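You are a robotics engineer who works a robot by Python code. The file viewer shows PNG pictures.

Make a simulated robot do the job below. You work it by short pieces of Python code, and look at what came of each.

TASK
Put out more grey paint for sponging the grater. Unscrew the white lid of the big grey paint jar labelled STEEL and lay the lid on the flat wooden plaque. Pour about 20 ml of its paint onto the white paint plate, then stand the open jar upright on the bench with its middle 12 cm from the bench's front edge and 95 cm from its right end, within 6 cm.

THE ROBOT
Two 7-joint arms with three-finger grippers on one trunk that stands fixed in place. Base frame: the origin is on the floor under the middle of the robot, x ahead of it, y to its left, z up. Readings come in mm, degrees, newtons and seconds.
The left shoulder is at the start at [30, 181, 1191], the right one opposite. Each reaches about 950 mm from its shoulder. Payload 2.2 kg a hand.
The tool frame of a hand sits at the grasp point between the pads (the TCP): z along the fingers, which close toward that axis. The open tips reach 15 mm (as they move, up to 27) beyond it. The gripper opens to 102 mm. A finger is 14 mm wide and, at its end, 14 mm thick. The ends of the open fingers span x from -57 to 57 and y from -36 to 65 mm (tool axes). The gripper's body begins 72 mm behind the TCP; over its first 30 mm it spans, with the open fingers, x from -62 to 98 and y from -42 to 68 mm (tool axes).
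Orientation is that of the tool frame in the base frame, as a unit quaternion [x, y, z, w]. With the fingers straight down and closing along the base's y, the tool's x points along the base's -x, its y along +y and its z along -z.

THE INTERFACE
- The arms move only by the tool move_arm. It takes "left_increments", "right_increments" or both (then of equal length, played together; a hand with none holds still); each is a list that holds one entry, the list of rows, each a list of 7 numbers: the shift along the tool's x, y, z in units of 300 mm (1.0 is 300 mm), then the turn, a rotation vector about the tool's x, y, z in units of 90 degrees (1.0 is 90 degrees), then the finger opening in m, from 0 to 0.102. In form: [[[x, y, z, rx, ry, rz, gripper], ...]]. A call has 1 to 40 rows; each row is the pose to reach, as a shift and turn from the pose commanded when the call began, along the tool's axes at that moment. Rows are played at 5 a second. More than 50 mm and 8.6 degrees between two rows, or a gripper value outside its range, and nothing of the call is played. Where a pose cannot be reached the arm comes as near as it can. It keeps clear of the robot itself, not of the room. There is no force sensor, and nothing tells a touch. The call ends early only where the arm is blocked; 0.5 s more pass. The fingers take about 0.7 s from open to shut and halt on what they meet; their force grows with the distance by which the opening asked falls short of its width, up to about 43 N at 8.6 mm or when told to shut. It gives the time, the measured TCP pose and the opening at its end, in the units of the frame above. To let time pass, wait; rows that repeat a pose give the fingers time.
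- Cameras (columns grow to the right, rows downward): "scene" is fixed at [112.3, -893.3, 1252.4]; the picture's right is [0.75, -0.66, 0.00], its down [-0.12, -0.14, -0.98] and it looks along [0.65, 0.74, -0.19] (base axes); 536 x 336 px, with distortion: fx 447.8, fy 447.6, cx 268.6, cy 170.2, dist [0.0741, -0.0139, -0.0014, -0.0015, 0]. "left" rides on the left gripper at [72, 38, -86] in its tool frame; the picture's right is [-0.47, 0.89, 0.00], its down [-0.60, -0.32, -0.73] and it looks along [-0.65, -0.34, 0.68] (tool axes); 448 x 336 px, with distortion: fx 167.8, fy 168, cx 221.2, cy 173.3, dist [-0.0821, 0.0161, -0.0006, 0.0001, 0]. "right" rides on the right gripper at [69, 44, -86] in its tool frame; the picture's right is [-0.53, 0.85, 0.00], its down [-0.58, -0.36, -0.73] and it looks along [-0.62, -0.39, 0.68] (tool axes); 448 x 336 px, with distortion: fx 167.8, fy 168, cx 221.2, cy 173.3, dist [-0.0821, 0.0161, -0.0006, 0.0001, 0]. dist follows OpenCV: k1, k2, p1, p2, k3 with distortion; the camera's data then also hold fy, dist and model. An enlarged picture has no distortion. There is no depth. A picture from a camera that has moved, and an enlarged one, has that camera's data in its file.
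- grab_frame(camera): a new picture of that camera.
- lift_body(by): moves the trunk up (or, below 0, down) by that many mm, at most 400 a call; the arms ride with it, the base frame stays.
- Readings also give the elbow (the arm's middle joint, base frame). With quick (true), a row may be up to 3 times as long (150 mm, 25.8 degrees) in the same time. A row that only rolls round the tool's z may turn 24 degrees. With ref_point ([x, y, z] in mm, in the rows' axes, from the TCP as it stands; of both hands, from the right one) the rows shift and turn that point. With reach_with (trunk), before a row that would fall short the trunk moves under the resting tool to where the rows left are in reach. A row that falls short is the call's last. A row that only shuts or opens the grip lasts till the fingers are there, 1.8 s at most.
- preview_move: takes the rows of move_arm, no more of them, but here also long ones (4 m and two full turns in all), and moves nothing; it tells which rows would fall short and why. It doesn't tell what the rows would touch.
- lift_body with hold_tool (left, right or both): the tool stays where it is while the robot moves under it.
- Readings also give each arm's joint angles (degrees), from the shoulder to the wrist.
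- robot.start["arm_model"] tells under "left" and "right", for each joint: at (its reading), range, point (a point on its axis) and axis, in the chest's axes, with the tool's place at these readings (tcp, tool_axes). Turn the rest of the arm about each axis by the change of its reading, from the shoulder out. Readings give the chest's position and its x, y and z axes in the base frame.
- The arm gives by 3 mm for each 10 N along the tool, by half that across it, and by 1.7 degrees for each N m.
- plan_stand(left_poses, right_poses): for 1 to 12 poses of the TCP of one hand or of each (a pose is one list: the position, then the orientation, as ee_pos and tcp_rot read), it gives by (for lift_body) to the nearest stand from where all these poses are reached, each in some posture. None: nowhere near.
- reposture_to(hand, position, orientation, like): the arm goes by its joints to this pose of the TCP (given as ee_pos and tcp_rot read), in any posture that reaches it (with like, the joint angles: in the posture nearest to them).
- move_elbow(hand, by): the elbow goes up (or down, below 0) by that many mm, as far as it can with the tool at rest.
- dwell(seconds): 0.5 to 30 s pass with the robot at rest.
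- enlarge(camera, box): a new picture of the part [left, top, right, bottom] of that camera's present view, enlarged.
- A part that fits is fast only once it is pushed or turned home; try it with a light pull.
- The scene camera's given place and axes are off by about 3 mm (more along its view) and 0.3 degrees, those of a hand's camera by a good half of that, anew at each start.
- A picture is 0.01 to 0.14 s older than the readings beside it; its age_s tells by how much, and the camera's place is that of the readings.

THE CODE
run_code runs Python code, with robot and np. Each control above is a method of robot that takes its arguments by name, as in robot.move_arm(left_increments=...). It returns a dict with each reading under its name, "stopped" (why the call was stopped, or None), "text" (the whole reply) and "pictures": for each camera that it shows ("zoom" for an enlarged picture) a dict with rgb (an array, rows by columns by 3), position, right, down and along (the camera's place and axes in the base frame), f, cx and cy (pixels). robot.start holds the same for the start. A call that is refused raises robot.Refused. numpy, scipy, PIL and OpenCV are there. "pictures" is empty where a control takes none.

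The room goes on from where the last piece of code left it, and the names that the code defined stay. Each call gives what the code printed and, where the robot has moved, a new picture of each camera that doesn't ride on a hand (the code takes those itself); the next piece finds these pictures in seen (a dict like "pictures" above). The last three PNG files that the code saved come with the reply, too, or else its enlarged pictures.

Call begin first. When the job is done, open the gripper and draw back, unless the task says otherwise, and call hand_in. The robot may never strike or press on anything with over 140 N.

Request:
begin()

```text
The code runs in /workdir/runs/start0.
t: 0.0
left_ee_pos: [553.5, 110.8, 1162.3]
left_tcp_rot: [-0.001, 1.0, 0.0, 0.001]
left_grip_width: 100.0
left_joint angles: [-14.5, 25.6, 8.5, 85.2, -21.1, 67.2, 23.8]
left_elbow: [241.1, 233.9, 1495.1]
right_ee_pos: [435.5, -418.4, 1225.7]
right_tcp_rot: [0.0, 1.0, 0.002, 0.0]
right_grip_width: 99.6
right_joint angles: [17.9, 2.1, 8.0, 91.6, -19.9, 72.8, -12.9]
right_elbow: [105.4, -328.2, 1523.0]
trunk travel left (down, up): [-275.0, 265.0]
chest position: [3.3, -0.5, 1190.2]
chest axes: [[1.0, -0.0002, -0.0028], [0.0002, 1.0, 0.0009], [0.0028, -0.0009, 1.0]]
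at 0 s; pictures: scene
```

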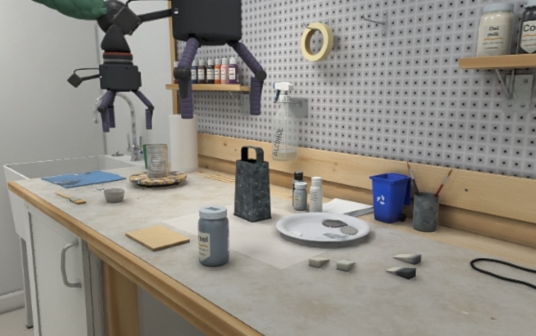

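```python
import json
from PIL import Image
print(robot.start.keys())
print(robot.start['arm_model'])
for k,v in robot.start['pictures']['scene'].items():
    if k!='rgb': print(k,v)
def save(p,name,s=2):
    im=Image.fromarray(p['rgb']); im=im.resize((im.width*s,im.height*s),Image.LANCZOS); im.save(name)
L=robot.grab_frame(camera='left'); R=robot.grab_frame(camera='right')
print(L['text']); 
for k,v in L['pictures']['left'].items():
    if k!='rgb': print(k,v)
save(robot.start['pictures']['scene'],'s.png');save(L['pictures']['left'],'l.png');save(R['pictures']['right'],'r.png')
```

```text
dict_keys(['stopped', 'text', 't', 'left_ee_pos', 'left_tcp_rot', 'left_grip_width', 'left_joint angles', 'left_elbow', 'right_ee_pos', 'right_tcp_rot', 'right_grip_width', 'right_joint angles', 'right_elbow', 'trunk travel left (down, up)', 'chest position', 'chest axes', 'pictures', 'arm_model'])
{'left': {'at': [-14.5, 25.59, 8.49, 85.23, -21.14, 67.22, 23.85], 'range': [[-129.0, 129.0], [-84.0, 118.0], [-26.0, 95.0], [2.0, 147.0], [-164.0, 164.0], [-115.0, 115.0], [-172.0, 172.0]], 'point': [[27.1, 124.7, -156.0], [26.6, 182.3, 1.3], [104.5, 221.3, 167.0], [236.1, 235.2, 304.7], [347.5, 200.9, 295.2], [546.2, 113.2, 205.3], [546.5, 113.1, 135.3]], 'axis': [[-0.0026, 0.3437, 0.9391], [0.2513, 0.9092, -0.3321], [0.2513, 0.9092, -0.3321], [0.2513, 0.9092, -0.3321], [-0.8452, 0.3733, 0.3824], [0.4045, 0.9145, 0.0012], [-0.0053, 0.001, 1.0]], 'slides': [False, False, False, False, False, False, False], 'tcp': [547.4, 113.0, -23.2], 'tool_axes': [[-1.0, 0.0002, -0.0053], [0.0002, 1.0, -0.001], [0.0053, -0.001, -1.0]]}, 'right': {'at': [17.93, 2.05, 8.04, 91.58, -19.93, 72.83, -12.92], 'range': [[-129.0, 129.0], [-84.0, 118.0], [-26.0, 95.0], [2.0, 147.0], [-164.0, 164.0], [-115.0, 115.0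], [-172.0, 172.0]], 'point': [[27.1, -122.9, -155.8], [26.6, -180.2, 1.6], [32.5, -246.1, 176.7], [98.9, -327.2, 336.4], [209.3, -365.9, 338.4], [428.5, -416.2, 270.1], [428.8, -416.2, 200.1]], 'axis': [[0.0026, 0.3421, -0.9397], [0.3069, 0.894, 0.3263], [0.3069, 0.894, 0.3263], [0.3069, 0.894, 0.3263], [0.9326, -0.214, -0.2907], [0.2237, 0.9746, 0.0002], [0.0046, -0.0008, -1.0]], 'slides': [False, False, False, False, False, False, False], 'tcp': [429.5, -416.3, 41.6], 'tool_axes': [[-1.0, 0.0001, -0.0046], [0.0001, 1.0, -0.0008], [0.0046, -0.0008, -1.0]]}}
position [ 112.3 -893.3 1252.4]
right [ 0.7489 -0.6627  0.    ]
down [-0.124  -0.1401 -0.9823]
along [ 0.651   0.7357 -0.1871]
f 447.8
cx 268.6
cy 170.2
fy 447.6
dist [ 0.0741 -0.0139 -0.0014 -0.0015  0.    ]
model radial
age_s 0.096
taken
position [ 481.8  148.2 1248.5]
right [4.651e-01 8.853e-01 5.000e-04]
down [ 0.6047 -0.318   0.7301]
along [ 0.6466 -0.3393 -0.6833]
f 167.8
cx 221.2
cy 173.3
fy 168.0
dist [-0.0821  0.0161 -0.0006  0.0001  0.    ]
model radial
age_s 0.104
at 0 s; pictures: s.png, l.png, r.png
```

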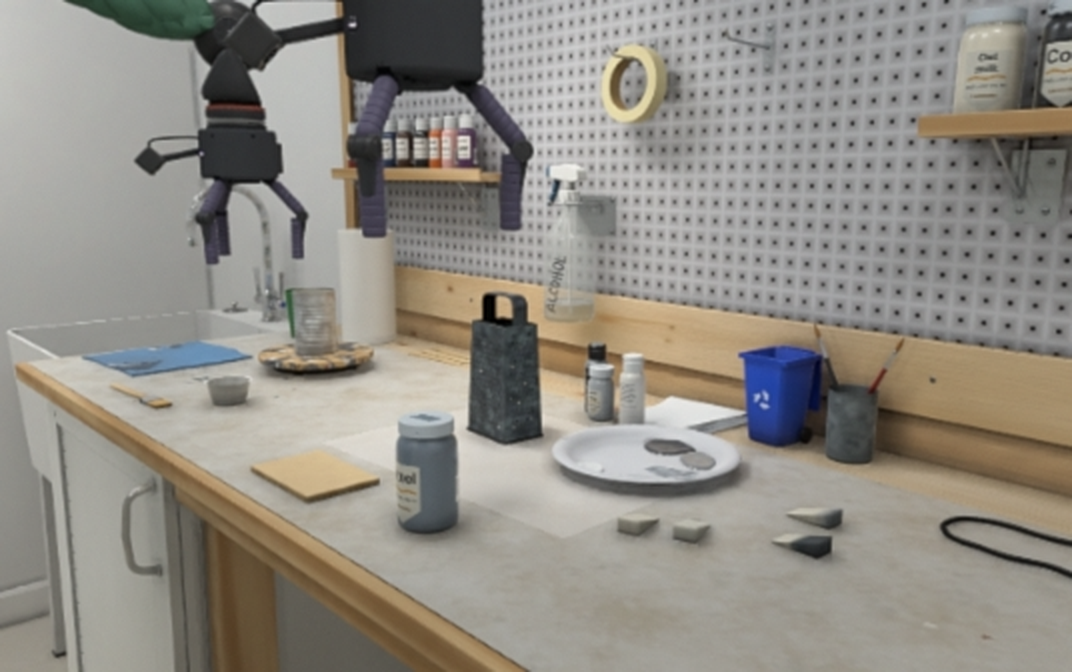

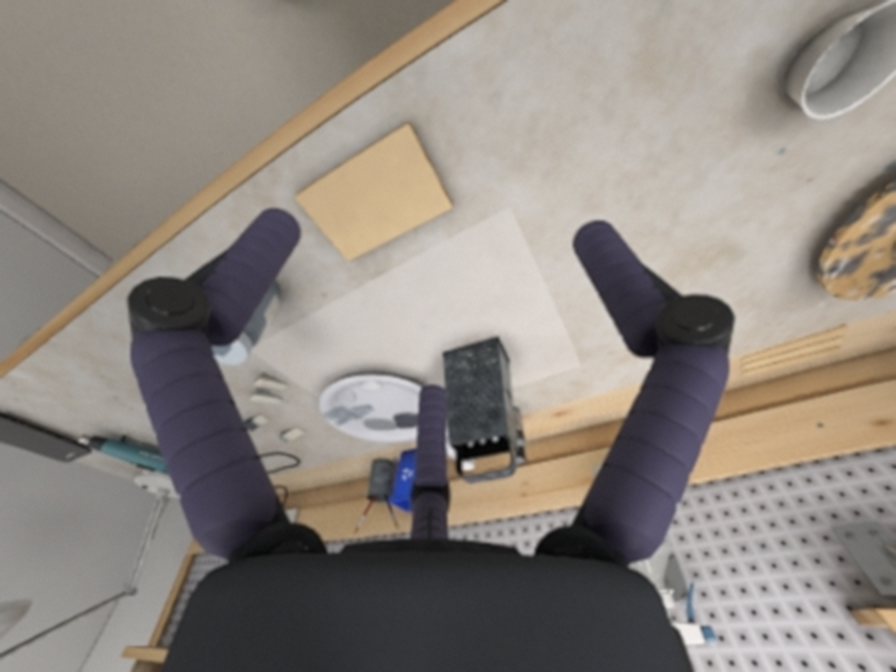

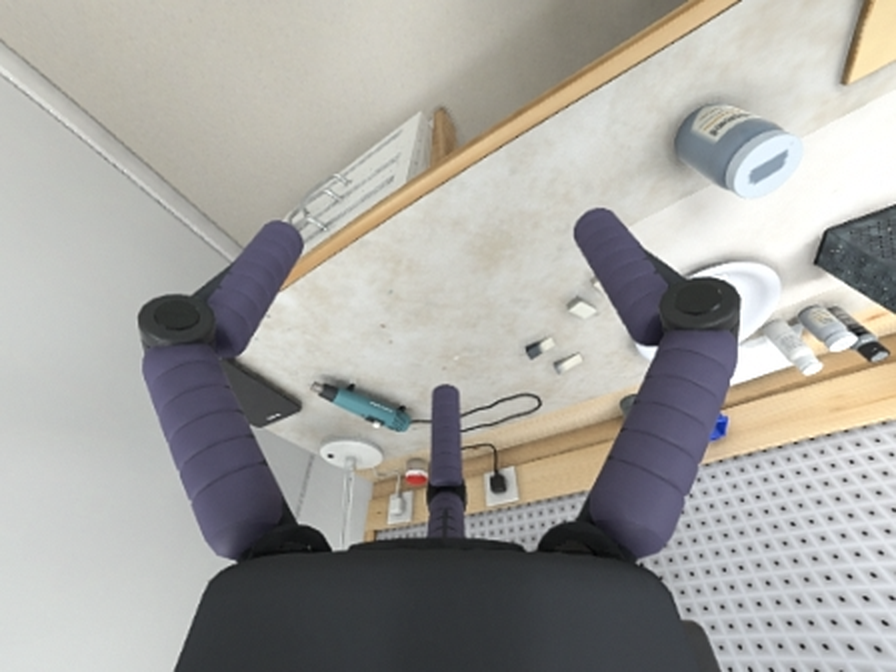

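```python
z1=robot.enlarge(camera='scene',box=[170,190,260,280])
print(z1['text']); 
for k,v in z1['pictures']['zoom'].items():
    if k!='rgb': print(k,v)
    else: print(v.shape)
z2=robot.enlarge(camera='scene',box=[260,160,400,280])
z3=robot.enlarge(camera='right',box=[320,30,420,110])
```

```text
3.70 times; it has an f, cx and cy of its own
position [ 112.3 -893.3 1252.4]
right [ 0.7489 -0.6627  0.    ]
down [-0.124  -0.1401 -0.9823]
along [ 0.651   0.7357 -0.1871]
f 1656.0
cx 465.1
cy -73.0
age_s 0.096
(332, 536, 3)
at 0 s; pictures: 004_zoom.png, 005_zoom.png, 006_zoom.png
```

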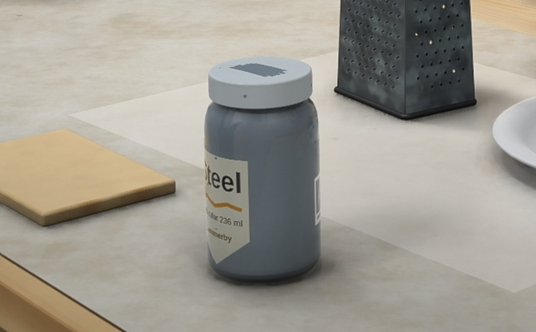

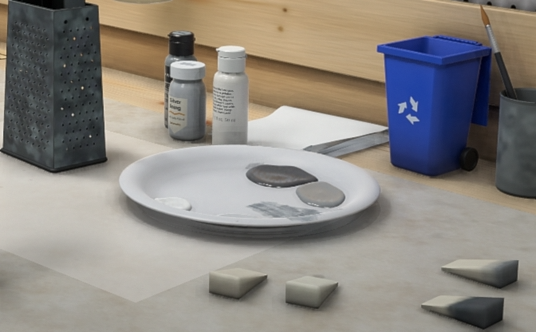

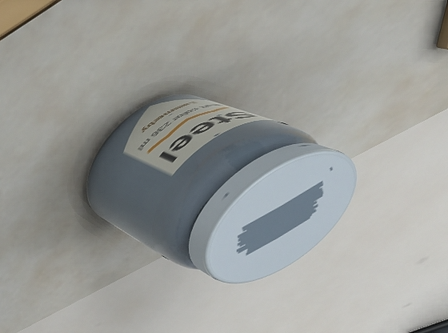

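```python
import cv2
from scipy.spatial.transform import Rotation as Rot
def ray(p,u,v):
    f=p['f']; fy=p.get('fy',f)
    if 'dist' in p and p['dist'] is not None:
        K=np.array([[f,0,p['cx']],[0,fy,p['cy']],[0,0,1.]])
        x,y=cv2.undistortPointsIter(np.array([[[u,v]]],float),K,np.array(p['dist'],float),None,None,(3,100,1e-9))[0,0]
    else: x,y=(u-p['cx'])/f,(v-p['cy'])/fy
    d=np.array(p['along'])+x*np.array(p['right'])+y*np.array(p['down'])
    return np.array(p['position'],float),d/np.linalg.norm(d)
def proj(p,X):
    X=np.atleast_2d(X)-np.array(p['position'])
    x=X@np.array(p['right']);y=X@np.array(p['down']);z=X@np.array(p['along'])
    x=x/z;y=y/z
    if 'dist' in p and p['dist'] is not None:
        k1,k2,p1,p2,k3=p['dist']; r2=x*x+y*y; g=1+k1*r2+k2*r2**2+k3*r2**3
        x,y=x*g+2*p1*x*y+p2*(r2+2*x*x), y*g+p1*(r2+2*y*y)+2*p2*x*y
    return np.c_[p['f']*x+p['cx'],p.get('fy',p['f'])*y+p['cy']]
def onz(p,u,v,z):
    o,d=ray(p,u,v); return o+d*(z-o[2])/d[2]
def tri(*rs):
    A=np.zeros((3,3));b=np.zeros(3)
    for o,d in rs:
        M=np.eye(3)-np.outer(d,d);A+=M;b+=M@o
    X=np.linalg.solve(A,b)
    return X.round(1),[round(float(np.linalg.norm(np.cross(X-o,d))),1) for o,d in rs]
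np.set_printoptions(suppress=True,precision=2)
S=robot.start['pictures']['scene'];Lp=L['pictures']['left'];Rp=R['pictures']['right']
Z1,Z2,Z3=[z['pictures']['zoom'] for z in (z1,z2,z3)]
print('lid top',tri(ray(Z1,260,70),ray(Z3,281,217)))
# plaque corners
print(tri(ray(S,379/2,479/2),ray(Lp,350/2,259/2)))
print(tri(ray(S,308/2,497/2),ray(Lp,297/2,197/2)))
print(tri(ray(S,251/2,466/2),ray(Lp,410/2,124/2)))
print(tri(ray(S,319/2,450/2),ray(Lp,453/2,206/2)))
print('paper',tri(ray(S,326/2,443/2),ray(Lp,511/2,209/2)))
print('paper',tri(ray(S,562/2,538/2),ray(Lp,252/2,352/2)))
```

```text
lid top (array([ 597.1, -179.4, 1011.4]), [0.3, 0.3])
(array([621.4, -47.5, 907.4]), [0.3, 0.3])
(array([535. , -48. , 908.7]), [0.6, 0.6])
(array([534. ,  88.4, 909.1]), [0.9, 0.9])
(array([619.8,  88.2, 909.9]), [0.0, 0.0])
paper (array([656.4, 139.9, 899. ]), [0.5, 0.5])
paper (array([ 678.1, -293.3,  901.5]), [2.9, 2.9])
at 0 s; pictures: none, as the robot has not moved
```

```python
z=robot.enlarge(camera='scene',box=[180,200,245,272]);Zj=z['pictures']['zoom'];print(z['text'])
save(Zj,'zj.png',2)
z=robot.enlarge(camera='right',box=[140,170,240,270]);Ze=z['pictures']['zoom'];save(Ze,'ze.png',2)
z=robot.enlarge(camera='right',box=[80,80,230,230]);Ze2=z['pictures']['zoom'];save(Ze2,'ze2.png',2)
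for uv in [(738,2),(600,76),(450,172),(283,290)]: print(onz(Rp,uv[0]/2,uv[1]/2,900))
for uv in [(20,363),(160,445),(526,669)]: print(onz(S,uv[0]/2,uv[1]/2,900))
```

```text
4.62 times; it has an f, cx and cy of its own
[ 498.92 -142.38  900.  ]
[ 489.96 -265.22  900.  ]
[ 492.31 -442.47  900.  ]
[ 500.15 -749.95  900.  ]
[488.1  946.81 900.  ]
[494.44 272.93 900.  ]
[ 498.3  -445.16  900.  ]
at 0 s; pictures: zj.png, ze.png, ze2.png
```

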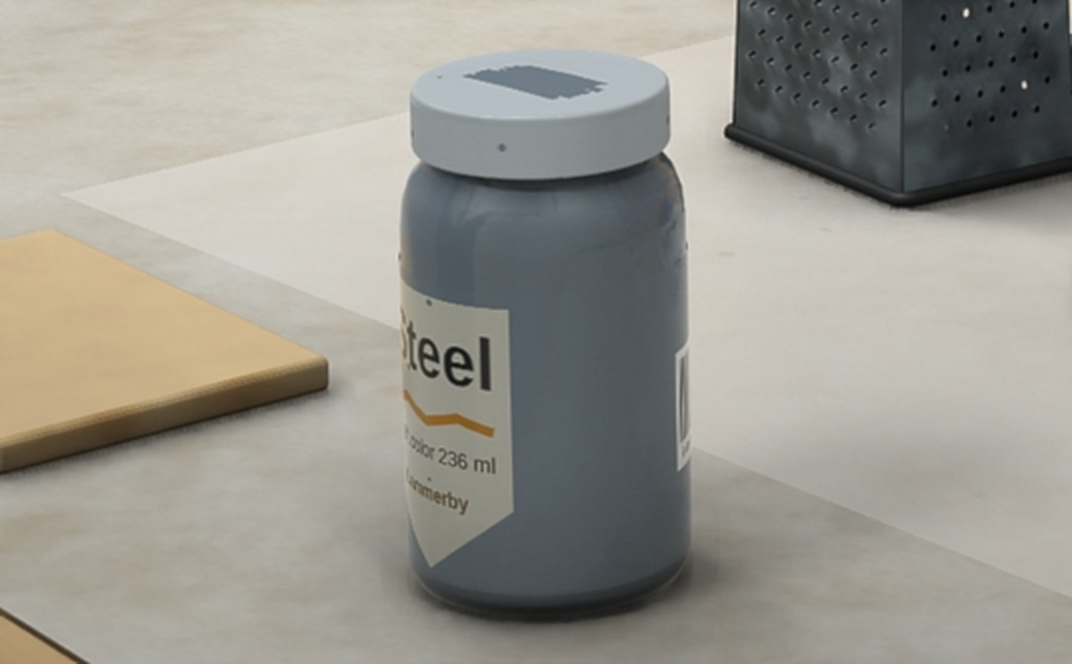

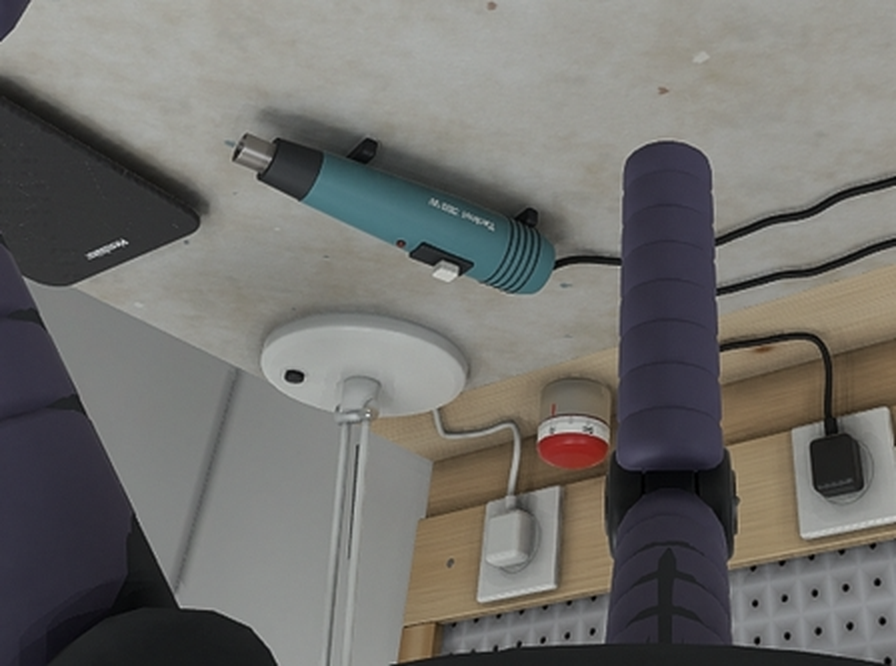

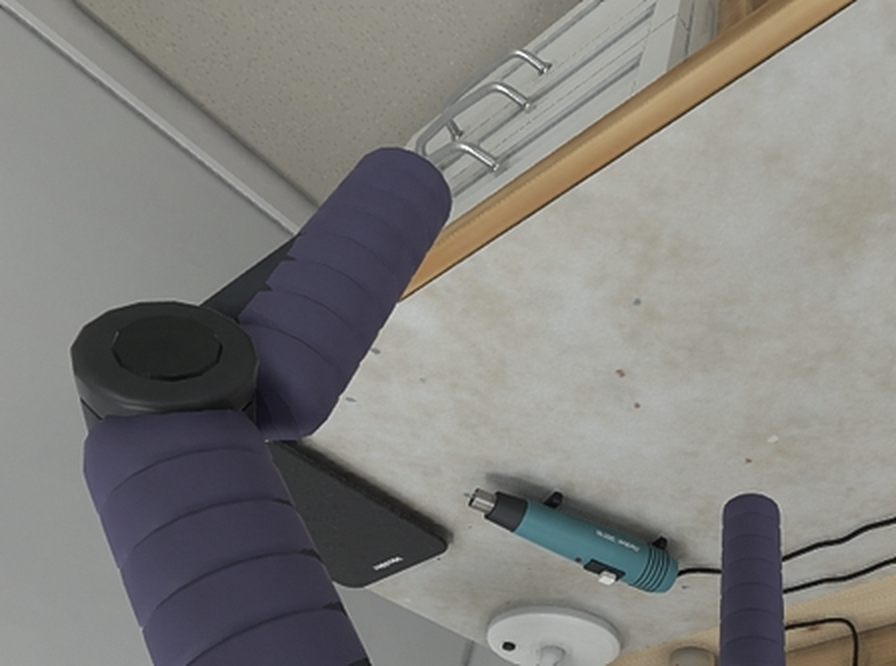

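```python
for uv in [(78,289),(170,337),(260,378)]: print('end',onz(Ze,uv[0]/2,uv[1]/2,900))
for uv in [(402,302),(600,172),(858,2)]: print('edge inner',onz(Ze2,uv[0]/2,uv[1]/2,900))
for uv in [(452,222),(620,114),(793,2)]: print('edge outer',onz(Ze2,uv[0]/2,uv[1]/2,895))
# jar
for uv in [(411,92),(669,78),(540,49),(540,118)]: print('lid',onz(Zj,uv[0]/2,uv[1]/2,1011))
for uv in [(120,185),(380,188),(250,146),(250,226)]: print('plate',onz(Z2,uv[0],uv[1],918))
z=robot.enlarge(camera='left',box=[140,160,240,240]);Zp=z['pictures']['zoom'];save(Zp,'zp.png',2)
z=robot.enlarge(camera='scene',box=[270,200,378,255]);Zp2=z['pictures']['zoom'];save(Zp2,'zp2.png',2)
```

```text
end [  758.45 -1150.21   900.  ]
end [  849.72 -1155.24   900.  ]
end [  943.95 -1151.66   900.  ]
edge inner [ 501.37 -758.2   900.  ]
edge inner [ 501.25 -566.42  900.  ]
edge inner [ 500.88 -386.94  900.  ]
edge outer [ 476.91 -677.46  895.  ]
edge outer [ 480.91 -534.    895.  ]
edge outer [ 483.85 -416.63  895.  ]
lid [ 573.62 -166.15 1011.  ]
lid [ 621.25 -193.62 1011.  ]
lid [ 613.97 -155.6  1011.  ]
lid [ 582.89 -200.69 1011.  ]
plate [ 808.9 -134.   918. ]
plate [ 970.5  -288.04  918.  ]
plate [ 983.68 -127.95  918.  ]
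plate [ 815.47 -277.65  918.  ]
at 0 s; pictures: zp.png, zp2.png
```

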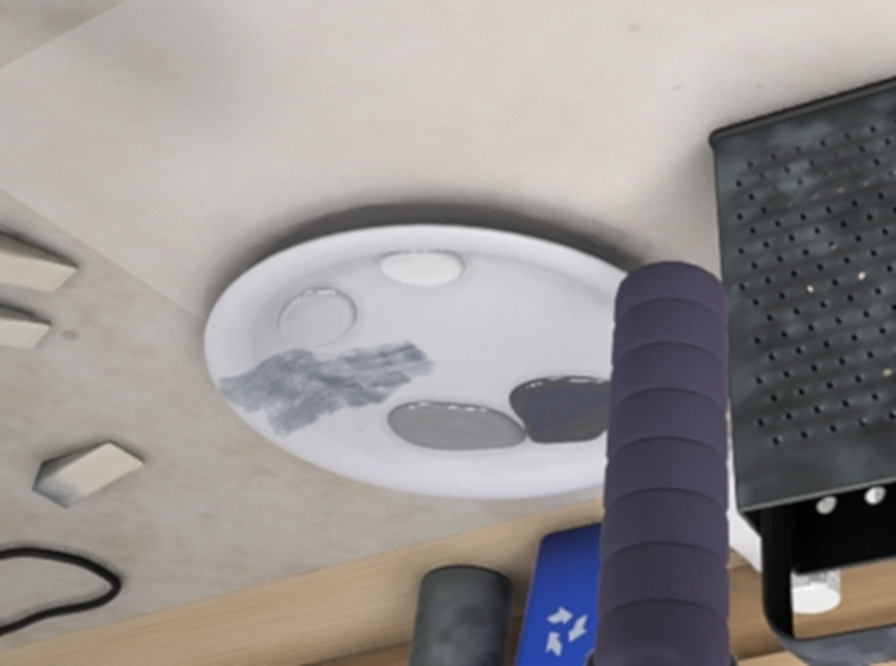

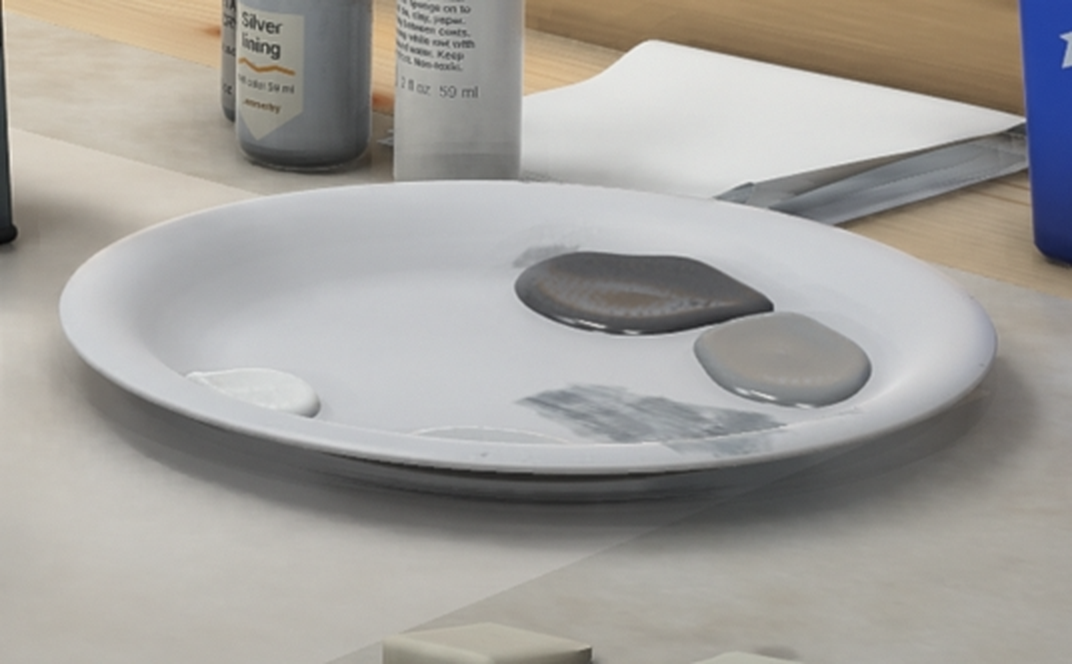

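```python
st=dict(robot.start)
def upd(r):
    for k,v in r.items():
        if k not in('pictures','text','stopped'): st[k]=v
    return r
def pose(h): return np.array(st[h+'_ee_pos'],float),Rot.from_quat(st[h+'_tcp_rot'])
G={'left':0.1,'right':0.1}
def frame(z,y):
    z=np.array(z,float);z/=np.linalg.norm(z);y=np.array(y,float);y-=z*(y@z);y/=np.linalg.norm(y)
    return Rot.from_matrix(np.c_[np.cross(y,z),y,z])
def rows_to(h,p,R=None,g=None,v=25,w=6,n=None,ease=True):
    p0,R0=pose(h); R=R0 if R is None else R; p=p0 if p is None else np.array(p,float)
    d=R0.inv().apply(p-p0); rv=(R0.inv()*R).as_rotvec(degrees=True)
    k=1.5 if ease else 1
    if n is None: n=int(max(1,np.ceil(k*np.linalg.norm(d)/v),np.ceil(k*np.linalg.norm(rv)/w)))
    g=G[h] if g is None else g
    s=np.arange(1,n+1)/n
    if ease: s=3*s*s-2*s**3
    return [[*(d*t/300),*(rv*t/90),g] for t in s]
def rep(h):
    p,R=pose(h); M=R.as_matrix()
    print(h,'t',st['t'],'p',p,'z',M[:,2].round(3).tolist(),'y',M[:,1].round(3).tolist(),'g',st[h+'_grip_width'],'q',st[h+'_joint angles'])
def play(h,rows,**kw):
    r=upd(robot.move_arm(**{h+'_increments':[[list(map(float,x)) for x in rows]]},**kw))
    G[h]=rows[-1][6]
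    if r['stopped']: print('STOPPED',r['stopped'],r['text'])
    return r
def go(h,p,R=None,g=None,v=30,w=7,quiet=False,**kw):
    rows=rows_to(h,p,R,g,v,w)
    if len(rows)>40: rows=rows_to(h,p,R,g,v,w,n=40)
    r=play(h,rows,**kw)
    if not quiet: rep(h)
    return r
def grip(h,g,n=1):
    r=play(h,[[0,0,0,0,0,0,g]]*n); print(h,'grip',st[h+'_grip_width']); return r
def prev(h,p,R=None):
    r=robot.preview_move(**{h+'_increments':[[list(map(float,x)) for x in rows_to(h,p,R,n=20,ease=False)]]}); print(r['text']); return r
def cam(c,name=None,s=2):
    p=robot.grab_frame(camera=c)['pictures'][c]
    if name: save(p,name,s)
    return p
def zoom(c,box,name=None,s=2):
    p=robot.enlarge(camera=c,box=[int(b) for b in box])['pictures']['zoom']
    if name: save(p,name,s)
    return p
def zat(c,X,half,name=None,s=2):
    p=cam(c); u,v=proj(p,X)[0]; H,W=p['rgb'].shape[:2]
    hw=half*W/H
    u=np.clip(u,hw,W-hw);v=np.clip(v,half,H-half)
    return zoom(c,[u-hw,v-half,u+hw,v+half],name,s)
Za=zoom('scene',[140,0,290,130],'ga.png')
r=grip('right',0.074); print(r['text'])
Zb=zoom('scene',[140,0,290,130],'gb.png')
Rb=cam('right','rb.png')
```

```text
right grip 71.4
t: 1.5
left_ee_pos: [553.9, 110.8, 1162.4]
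left_tcp_rot: [-0.001, 1.0, 0.001, 0.0]
left_grip_width: 100.0
left_joint angles: [-14.5, 25.7, 8.5, 85.1, -21.2, 67.4, 23.8]
left_elbow: [240.5, 232.5, 1493.8]
right_ee_pos: [435.6, -416.9, 1227.8]
right_tcp_rot: [0.0, 1.0, 0.002, 0.0]
right_grip_width: 71.4
right_joint angles: [17.8, 1.8, 8.0, 91.7, -19.9, 73.0, -12.8]
right_elbow: [101.2, -327.5, 1526.5]
right joints allow a turn about the tool's z of: [180.0, -160.0]
trunk travel left (down, up): [-275.0, 265.0]
chest position: [3.4, -0.5, 1190.2]
chest axes: [[1.0, 0.0, -0.0028], [0.0, 1.0, 0.0008], [0.0028, -0.0008, 1.0]]
at 2 s; pictures: scene, ga.png, gb.png, rb.png
```

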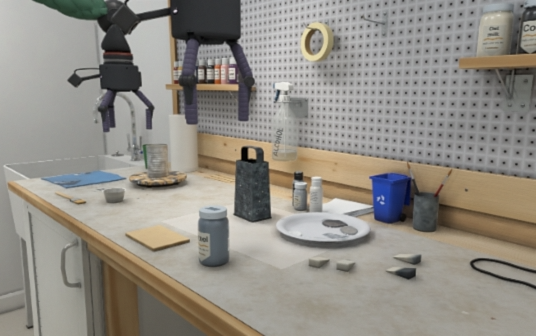

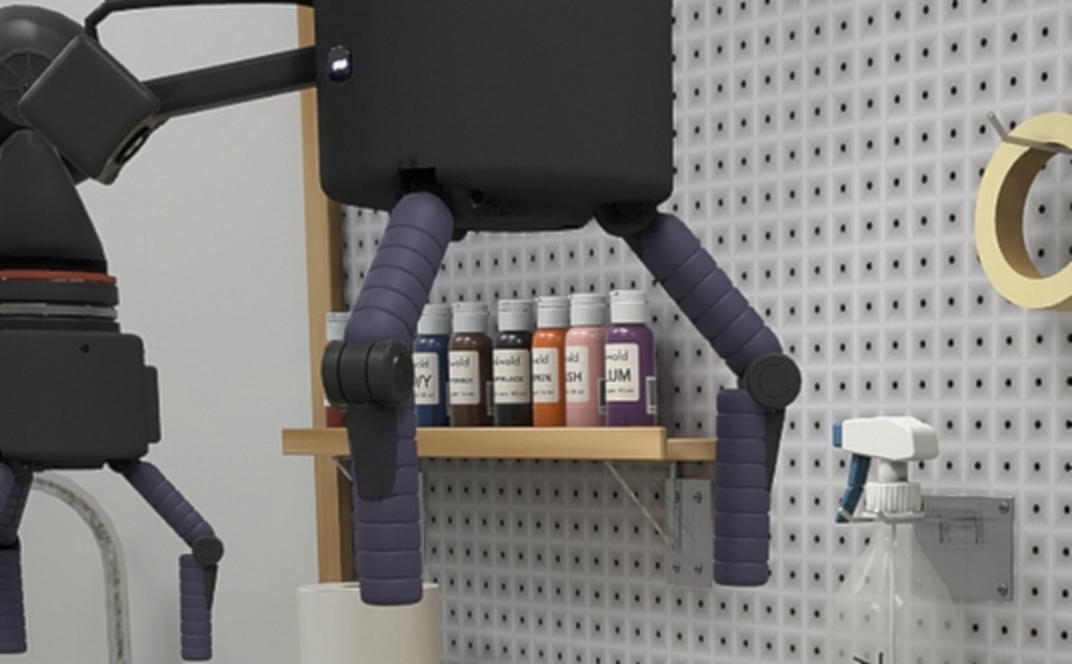

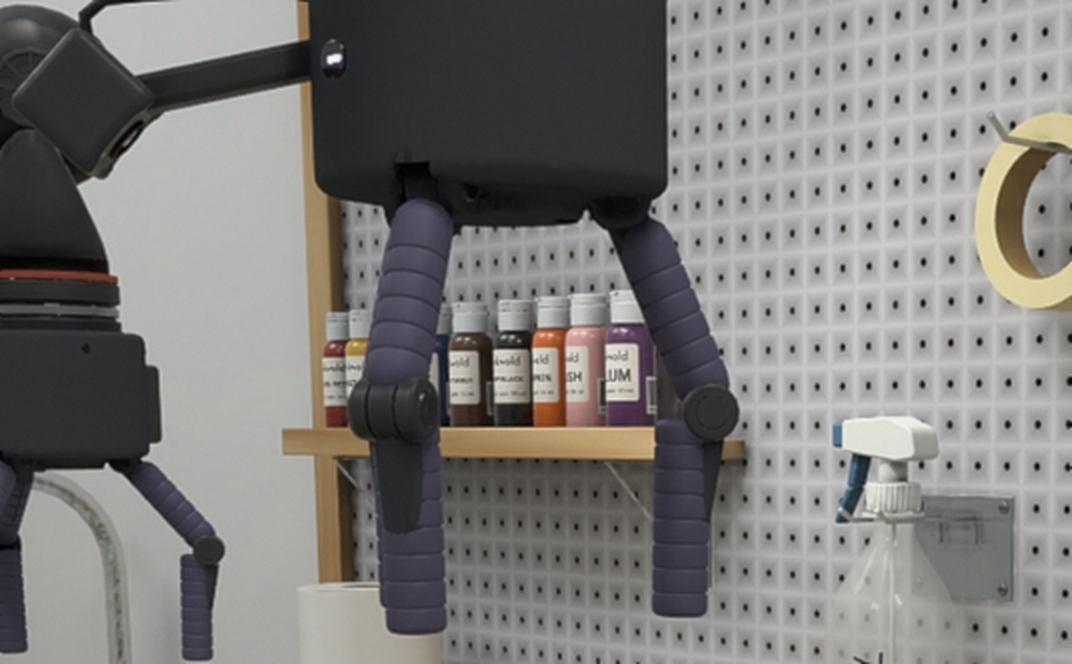

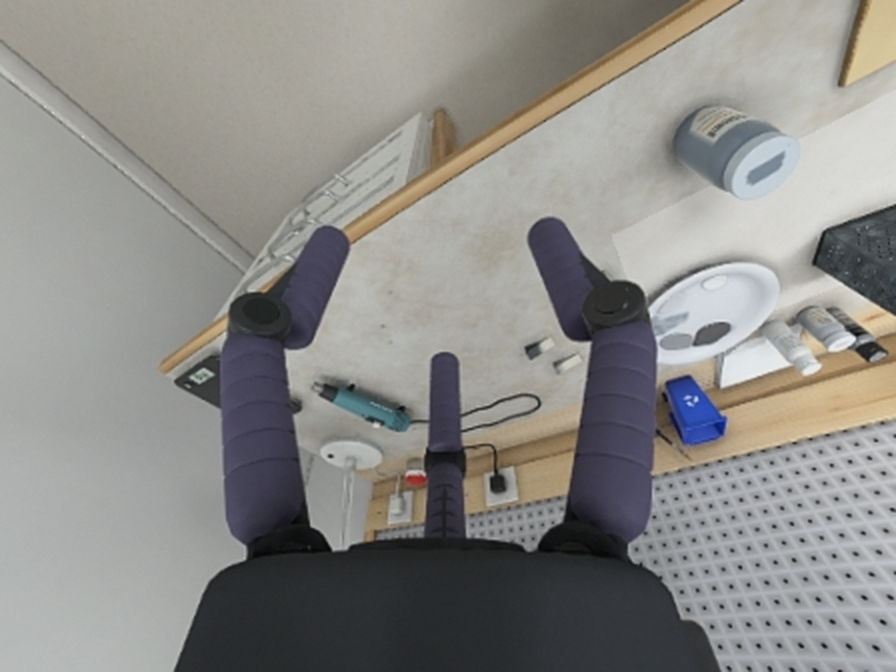

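```python
print('corner',onz(Rb,160/2,369/2,897))
AM=robot.start['arm_model']
def fk(h,q,chest=None,allpts=False):
    m=AM[h]; T=np.eye(4); pts=[]
    for i in range(7):
        a=np.array(m['axis'][i]);a/=np.linalg.norm(a);p=np.array(m['point'][i])
        pts.append(T[:3,:3]@p+T[:3,3])
        Rm=Rot.from_rotvec(a*np.radians(q[i]-m['at'][i])).as_matrix()
        Ti=np.eye(4);Ti[:3,:3]=Rm;Ti[:3,3]=p-Rm@p
        T=T@Ti
    c=np.array(st['chest position']) if chest is None else np.array(chest); C=np.array(st['chest axes']).T
    P=c+C@(T[:3,:3]@np.array(m['tcp'])+T[:3,3]); Rr=Rot.from_matrix(C@T[:3,:3]@np.array(m['tool_axes']).T)
    if allpts: return P,Rr,np.array([c+C@x for x in pts])
    return P,Rr
from scipy.optimize import least_squares
def ik(h,p,R,q0,chest=None,wq=0.02):
    rg=np.array(AM[h]['range']);q0=np.clip(np.array(q0,float),rg[:,0]+1,rg[:,1]-1)
    def f(q):
        P,Rr=fk(h,q,chest); return np.r_[P-p,3*(Rr*R.inv()).as_rotvec(degrees=True),wq*(q-q0)]
    s=least_squares(f,q0,bounds=(rg[:,0],rg[:,1]))
    return s.x.round(1),round(float(np.linalg.norm(f(s.x)[:6])),1)
print(fk('right',st['right_joint angles'])[0])
def Rside(yaw,tilt=0,pitch=0):
    # yaw: heading of fingers from +x toward +y; tilt>0: jar top toward the left; pitch>0: fingers point down
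    return Rot.from_euler('z',yaw,degrees=True)*Rot.from_euler('y',pitch,degrees=True)*Rot.from_euler('x',-tilt,degrees=True)*frame([1,0,0],[0,0,-1])
for dz in (0,-100):
  ch=np.array(st['chest position'])+[0,0,dz]
  for yaw in (0,20,40,60):
    q,e=ik('right',np.array([597,-179,1020]),Rside(yaw),[0,20,20,100,-20,-40,-90],ch); print(dz,yaw,'hold',q,e)
    for t in (45,80,-45,-80):
        q2,e=ik('right',np.array([870,-200-np.sign(t)*70,1000]),Rside(yaw,t),q,ch); print('    pour',t,q2,e)
```

```text
corner [  486.7  -1148.51   897.  ]
[ 431.92 -415.94 1232.07]
0 0 hold [   9.6   30.4   42.1  104.    -9.6  -86.6 -109.5] 0.0
    pour 45 [  13.7   65.3   15.3   55.2  -18.9  -47.3 -142. ] 0.0
    pour 80 [  13.8   55.9   47.6   22.7  -22.6  -38.4 -172. ] 0.1
    pour -45 [  1.7  68.8  15.9  56.3  -2.2 -51.  -63.7] 0.0
    pour -80 [  1.7  68.8  15.8  56.4  -2.2 -51.  -28.7] 0.0
0 20 hold [  20.3   30.5   36.3  103.8  -40.3  -76.1 -102.9] 0.0
    pour 45 [  19.6   70.6    8.6   48.6  -58.1  -46.7 -111.5] 0.0
    pour 80 [  19.6   69.7   10.9   46.9  -58.4  -46.5 -146.1] 0.0
    pour -45 [  8.3  70.7   9.6  56.5 -38.8 -46.4 -38.3] 0.0
    pour -80 [  8.3  71.3   8.3  57.3 -38.7 -46.5  -3.5] 0.0
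0 40 hold [ 26.5  35.8  26.5  99.3 -69.7 -70.1 -88. ] 0.0
    pour 45 [ 23.3  97.5 -11.3  18.1 -96.4 -58.8 -70. ] 3.4
    pour 80 [  23.3   97.5  -11.3   18.   -96.5  -58.8 -104.9] 3.4
    pour -45 [ 13.2  82.2  -1.3  43.5 -78.  -51.2  -4.8] 0.1
    pour -80 [ 13.2  82.6  -2.2  44.1 -77.9 -51.3  30.1] 0.1
0 60 hold [ 28.2  43.8  18.2  89.  -95.7 -73.3 -69.9] 0.0
    pour 45 [  23.9   96.1  -11.5   17.8 -104.1  -66.9  -65.5] 47.7
    pour 80 [  23.9   96.1  -11.5   17.8 -104.1  -66.9 -100.5] 47.7
    pour -45 [  15.    99.9  -11.5   17.8 -102.1  -63.6   22.9] 24.4
    pour -80 [  15.    99.9  -11.5   17.8 -102.1  -63.6   57.9] 24.5
-100 0 hold [   3.9   16.6   36.6  114.1   -4.   -77.3 -109.2] 0.0
    pour 45 [  10.7   53.7   14.1   63.8  -15.8  -42.8 -143.3] 0.0
    pour 80 [  10.7   40.5   55.9   23.4  -20.9  -31.5 -172. ] 0.2
    pour -45 [ -1.5  57.1  15.1  64.5   2.1 -46.8 -66.5] 0.0
    pour -80 [ -1.5  57.1  15.2  64.4   2.1 -46.8 -31.5] 0.0
-100 20 hold [ 15.3  16.9  31.5 113.1 -36.9 -68.2 -97.9] 0.0
    pour 45 [  16.8   58.5    8.5   57.5  -58.1  -43.  -109.2] 0.0
    pour 80 [  16.8   57.5   10.8   55.9  -58.4  -42.9 -143.8] 0.0
    pour -45 [  5.2  59.1   9.1  64.7 -37.4 -41.9 -37.3] 0.0
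    pour -80 [  5.2  59.6   7.8  65.5 -37.3 -42.   -2.4] 0.0
-100 40 hold [ 22.3  23.2  22.8 107.4 -68.8 -65.7 -80.3] 0.0
    pour 45 [ 20.8  75.9  -4.1  36.5 -93.5 -57.  -74.4] 0.1
    pour 80 [  20.8   75.5   -3.    35.7  -93.6  -57.  -109.2] 0.0
    pour -45 [ 10.4  69.   -0.1  53.3 -77.9 -48.5  -2.6] 0.0
    pour -80 [ 10.4  69.5  -1.2  53.9 -77.8 -48.5  32.3] 0.1
-100 60 hold [ 24.8  31.8  16.1  95.7 -95.1 -72.2 -62.2] 0.0
    pour 45 [  21.9   89.3  -11.5   17.8 -105.5  -69.6  -58.2] 36.6
    pour 80 [  21.9   89.3  -11.5   17.8 -105.5  -69.6  -93.1] 36.6
    pour -45 [  12.8   92.7  -11.5   17.9 -104.7  -66.3   30.9] 12.6
    pour -80 [  12.8   92.7  -11.5   17.9 -104.7  -66.2   65.9] 12.6
at 2 s; pictures: none, as the robot has not moved
```

```python
def Rdown(yaw): return Rot.from_euler('z',yaw,degrees=True)*frame([0,0,-1],[0,1,0])
r=go('left',[575,-40,1170],Rdown(-90),g=0.09,w=8)
r=go('left',[597,-179,1120],Rdown(-175),w=8)
print(r['text'])
L1=cam('left','l.png')
Zl=zat('left',[597,-179,990],55,'zl.png')
```

```text
left t 6.2 p [ 573.2  -38.8 1171.4] z [-0.001, 0.001, -1.0] y [1.0, 0.0, -0.001] g 88.1 q [-27.3, 40.2, 5.3, 71.3, -18.7, 73.4, -55.8]
left t 9.7 p [ 596.8 -178.8 1121.7] z [0.002, 0.002, -1.0] y [0.084, -0.996, -0.002] g 88.1 q [-34.9, 63.7, 0.4, 49.0, -16.8, 78.9, -135.3]
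t: 9.7
left_ee_pos: [596.8, -178.8, 1121.7]
left_tcp_rot: [0.999, 0.042, 0.001, -0.001]
left_grip_width: 88.1
left_joint angles: [-34.9, 63.7, 0.4, 49.0, -16.8, 78.9, -135.3]
left_elbow: [318.1, 37.7, 1382.1]
right_ee_pos: [435.6, -417.1, 1227.7]
right_tcp_rot: [0.0, 1.0, 0.002, 0.0]
right_grip_width: 71.4
right_joint angles: [17.6, 1.7, 8.0, 91.9, -20.0, 73.1, -12.6]
right_elbow: [101.5, -330.4, 1526.4]
left joints allow a turn about the tool's z of: [30.0, -300.0]
trunk travel left (down, up): [-275.0, 265.0]
chest position: [2.4, -1.9, 1189.1]
chest axes: [[1.0, 0.0, -0.0031], [0.0, 1.0, 0.0021], [0.0031, -0.0021, 1.0]]
at 10 s; pictures: scene, l.png, zl.png
```

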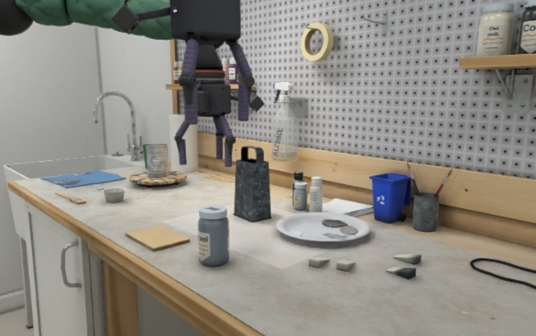

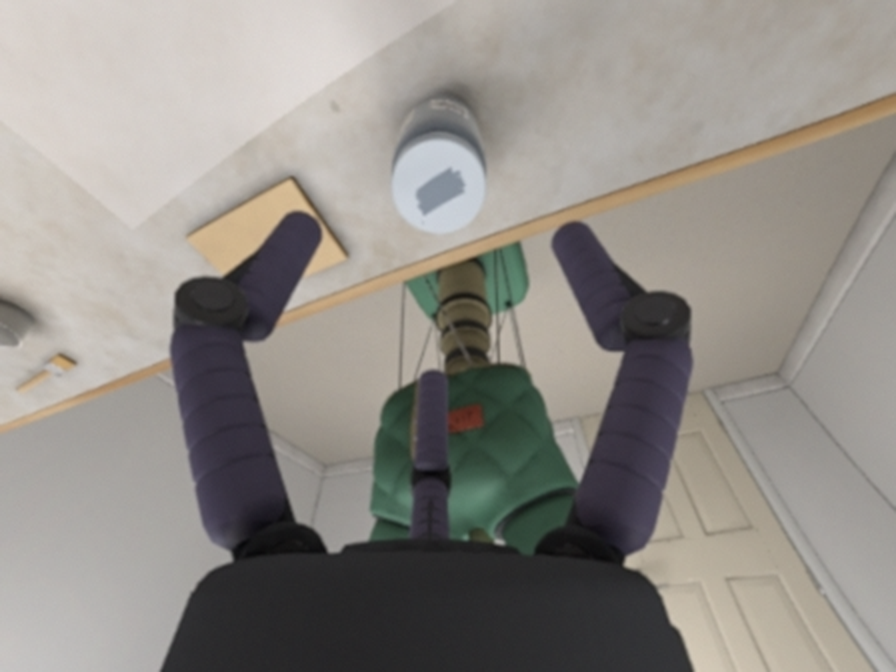

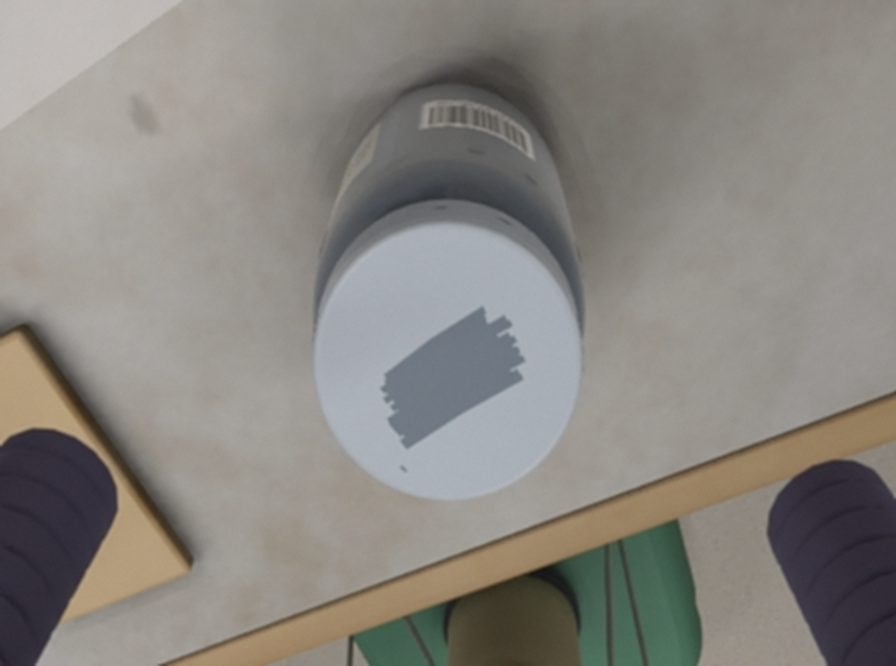

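```python
def fitcirc(obs,c0,r0,fixz=None,fixr=None):
    def f(x):
        z=x[2] if fixz is None else fixz; rr=x[3] if fixr is None else fixr
        out=[]
        for p,uvs,s in obs:
            for u,v in uvs:
                o,d=ray(p,u/s,v/s); X=o+d*(z-o[2])/d[2]
                e=X[:2]-x[:2]; n=e/np.linalg.norm(e)
                t=np.array([-n[1],n[0],0]); m=np.cross(t,d); m/=np.linalg.norm(m)
                out.append((np.linalg.norm(e)-rr)*abs(m[:2]@n))
        return np.r_[out,1e-3*(x[2]-c0[2]),1e-3*(x[3]-r0)]
    s=least_squares(f,[*c0,r0]); return s.x.round(1),f(s.x)[:-2].round(1)
oL=(Zl,[(315,360),(582,360),(450,499),(450,221),(353,457),(544,458),(358,258),(540,258)],2)
oS=(Zj,[(411,92),(669,78),(540,49),(540,118)],2)
oR=(Z3,[(357,180),(323,151),(206,255),(236,283)],1)
print(fitcirc([oL],[597,-179,1011],27.7,fixz=1011))
print(fitcirc([oL,oS],[597,-179,1011],27.7))
print(fitcirc([oL,oS,oR],[597,-179,1011],27.7))
def onaxis(p,u,v,c,r):
    o,d=ray(p,u,v); a=d[:2]@d[:2]; e=o[:2]-np.array(c[:2]); b=e@d[:2]; D=b*b-a*(e@e-r*r)
    t=(-b-np.sqrt(max(D,0)))/a; return o+t*d
c=[597.5,-179.5]
print('lid top front',onaxis(Zj,540/2,118/2,c,27.5),'lid bottom front',onaxis(Zj,541/2,179/2,c,27.7),'jar bottom',onaxis(Zj,553/2,620/2,c,28))
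def sil(p,u,v,c):
    o,d=ray(p,u,v); e=np.array(c[:2])-o[:2]; t=e@d[:2]/(d[:2]@d[:2]); X=o+t*d; return round(float(np.linalg.norm(X[:2]-c[:2])),1),round(float(X[2]),1)
for uv in [(400,230),(686,215),(405,450),(690,450),(410,560),(691,550),(406,185),(680,180),(412,140),(670,130)]: print(uv,sil(Zj,uv[0]/2,uv[1]/2,c))
# finger tips seen by the scene camera as a check of its calibration
Zf=zoom('scene',[160,110,260,230],'zf.png')
```

```text
(array([ 600.7, -180.2, 1011. ,   27.2]), array([-0.1, -0.1,  0.1,  0.1,  0.1, -0.1, -0.1,  0.2]))
(array([ 599.8, -179.5, 1010. ,   27.5]), array([-0.4, -0. , -0.7,  0.6, -0.7, -0.5,  0.2,  0.7,  1.7, -1.2,  1. ,
       -1.1]))
(array([ 599.7, -179.5, 1010. ,   27.5]), array([-0.4,  0.1, -0.8,  0.8, -0.7, -0.4,  0.2,  0.9,  1.7, -1.1,  1. ,
       -1.1, -0. ,  0. , -0.3, -0.4]))
lid top front [ 581.9  -202.15 1011.51] lid bottom front [ 581.71 -202.26  998.41] jar bottom [ 581.79 -202.68  901.08]
(400, 230) (30.5, 980.1)
(686, 215) (30.6, 981.0)
(405, 450) (30.9, 930.5)
(690, 450) (30.6, 927.5)
(410, 560) (30.6, 905.3)
(691, 550) (30.5, 904.4)
(406, 185) (29.0, 990.1)
(680, 180) (29.5, 988.9)
(412, 140) (27.4, 1000.0)
(670, 130) (27.5, 1000.1)
at 10 s; pictures: zf.png
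```

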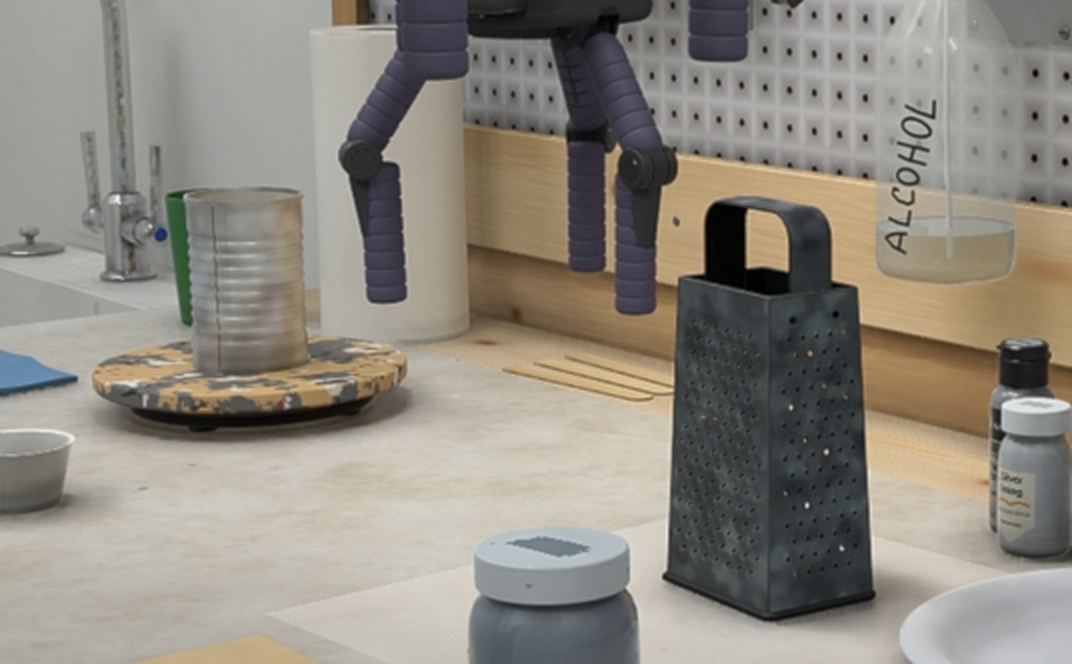

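```python
go('left',[600,-180,1055],Rdown(-190),g=0.078,v=20)
go('left',[600,-180,1026],Rdown(-190),v=10)
Zl=zat('left',[600,-180,1005],70,'zl.png')
Zs=zat('scene',[600,-180,1000],35,'zs.png')
```

```text
left t 11.4 p [ 600.2 -180.4 1053.2] z [-0.004, -0.002, -1.0] y [-0.173, -0.985, 0.002] g 75.9 q [-33.1, 65.6, 3.5, 51.3, -17.4, 71.5, -149.6]
left t 12.9 p [ 600.3 -181.5 1025.7] z [0.008, -0.003, -1.0] y [-0.171, -0.985, 0.001] g 75.9 q [-32.6, 66.2, 5.0, 52.4, -18.3, 67.9, -148.8]
at 13 s; pictures: scene, zl.png, zs.png
```

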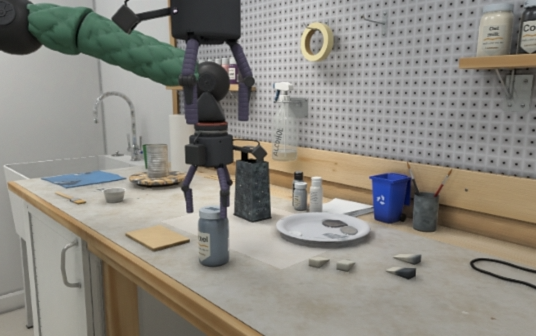

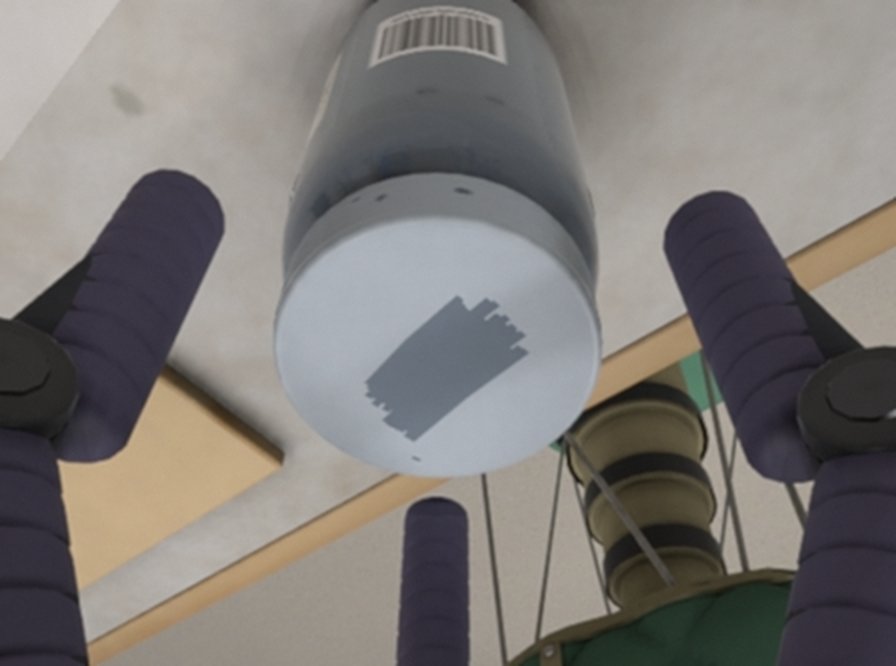

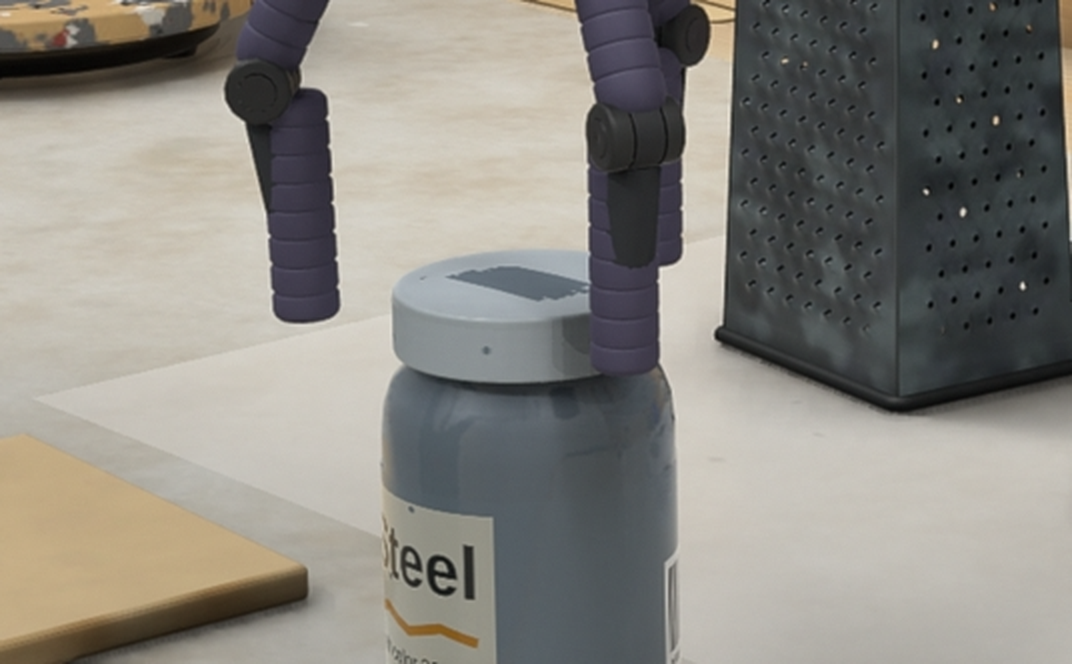

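```python
oL2=(Zl,[(277,345),(599,345),(440,476),(440,216),(323,427),(555,428),(322,257),(555,255)],2)
print(fitcirc([oL2],[600,-180,1011],27.4,fixr=27.3))
print(fitcirc([oL2],[600,-180,1011],27.4,fixz=1010.5))
go('left',[600,-180.3,1024.2],Rdown(-190),v=10)
grip('left',0.062); grip('left',0.0,2); rep('left')
Zs=zat('scene',[600,-180,1000],35,'zs.png')
```

```text
(array([ 599.8, -177.3, 1007.8,   27.4]), array([ 0.3,  0.1,  0.8, -0.1, -0.5, -0.7, -0.3,  0.3]))
(array([ 601.4, -178.7, 1011. ,   26.6]), array([ 0.3,  0.1,  0.8, -0.1, -0.4, -0.7, -0.3,  0.3]))
left t 13.4 p [ 599.9 -179.9 1024.6] z [-0.006, 0.001, -1.0] y [-0.173, -0.985, 0.001] g 75.9 q [-32.3, 66.7, 4.7, 51.9, -17.9, 68.7, -149.3]
left grip 59.9
left grip 50.9
left t 15.4 p [ 599.6 -180.2 1025. ] z [-0.004, 0.0, -1.0] y [-0.171, -0.985, 0.0] g 50.9 q [-32.4, 66.7, 4.7, 51.8, -17.9, 68.8, -149.2]
at 15 s; pictures: scene, zs.png
```

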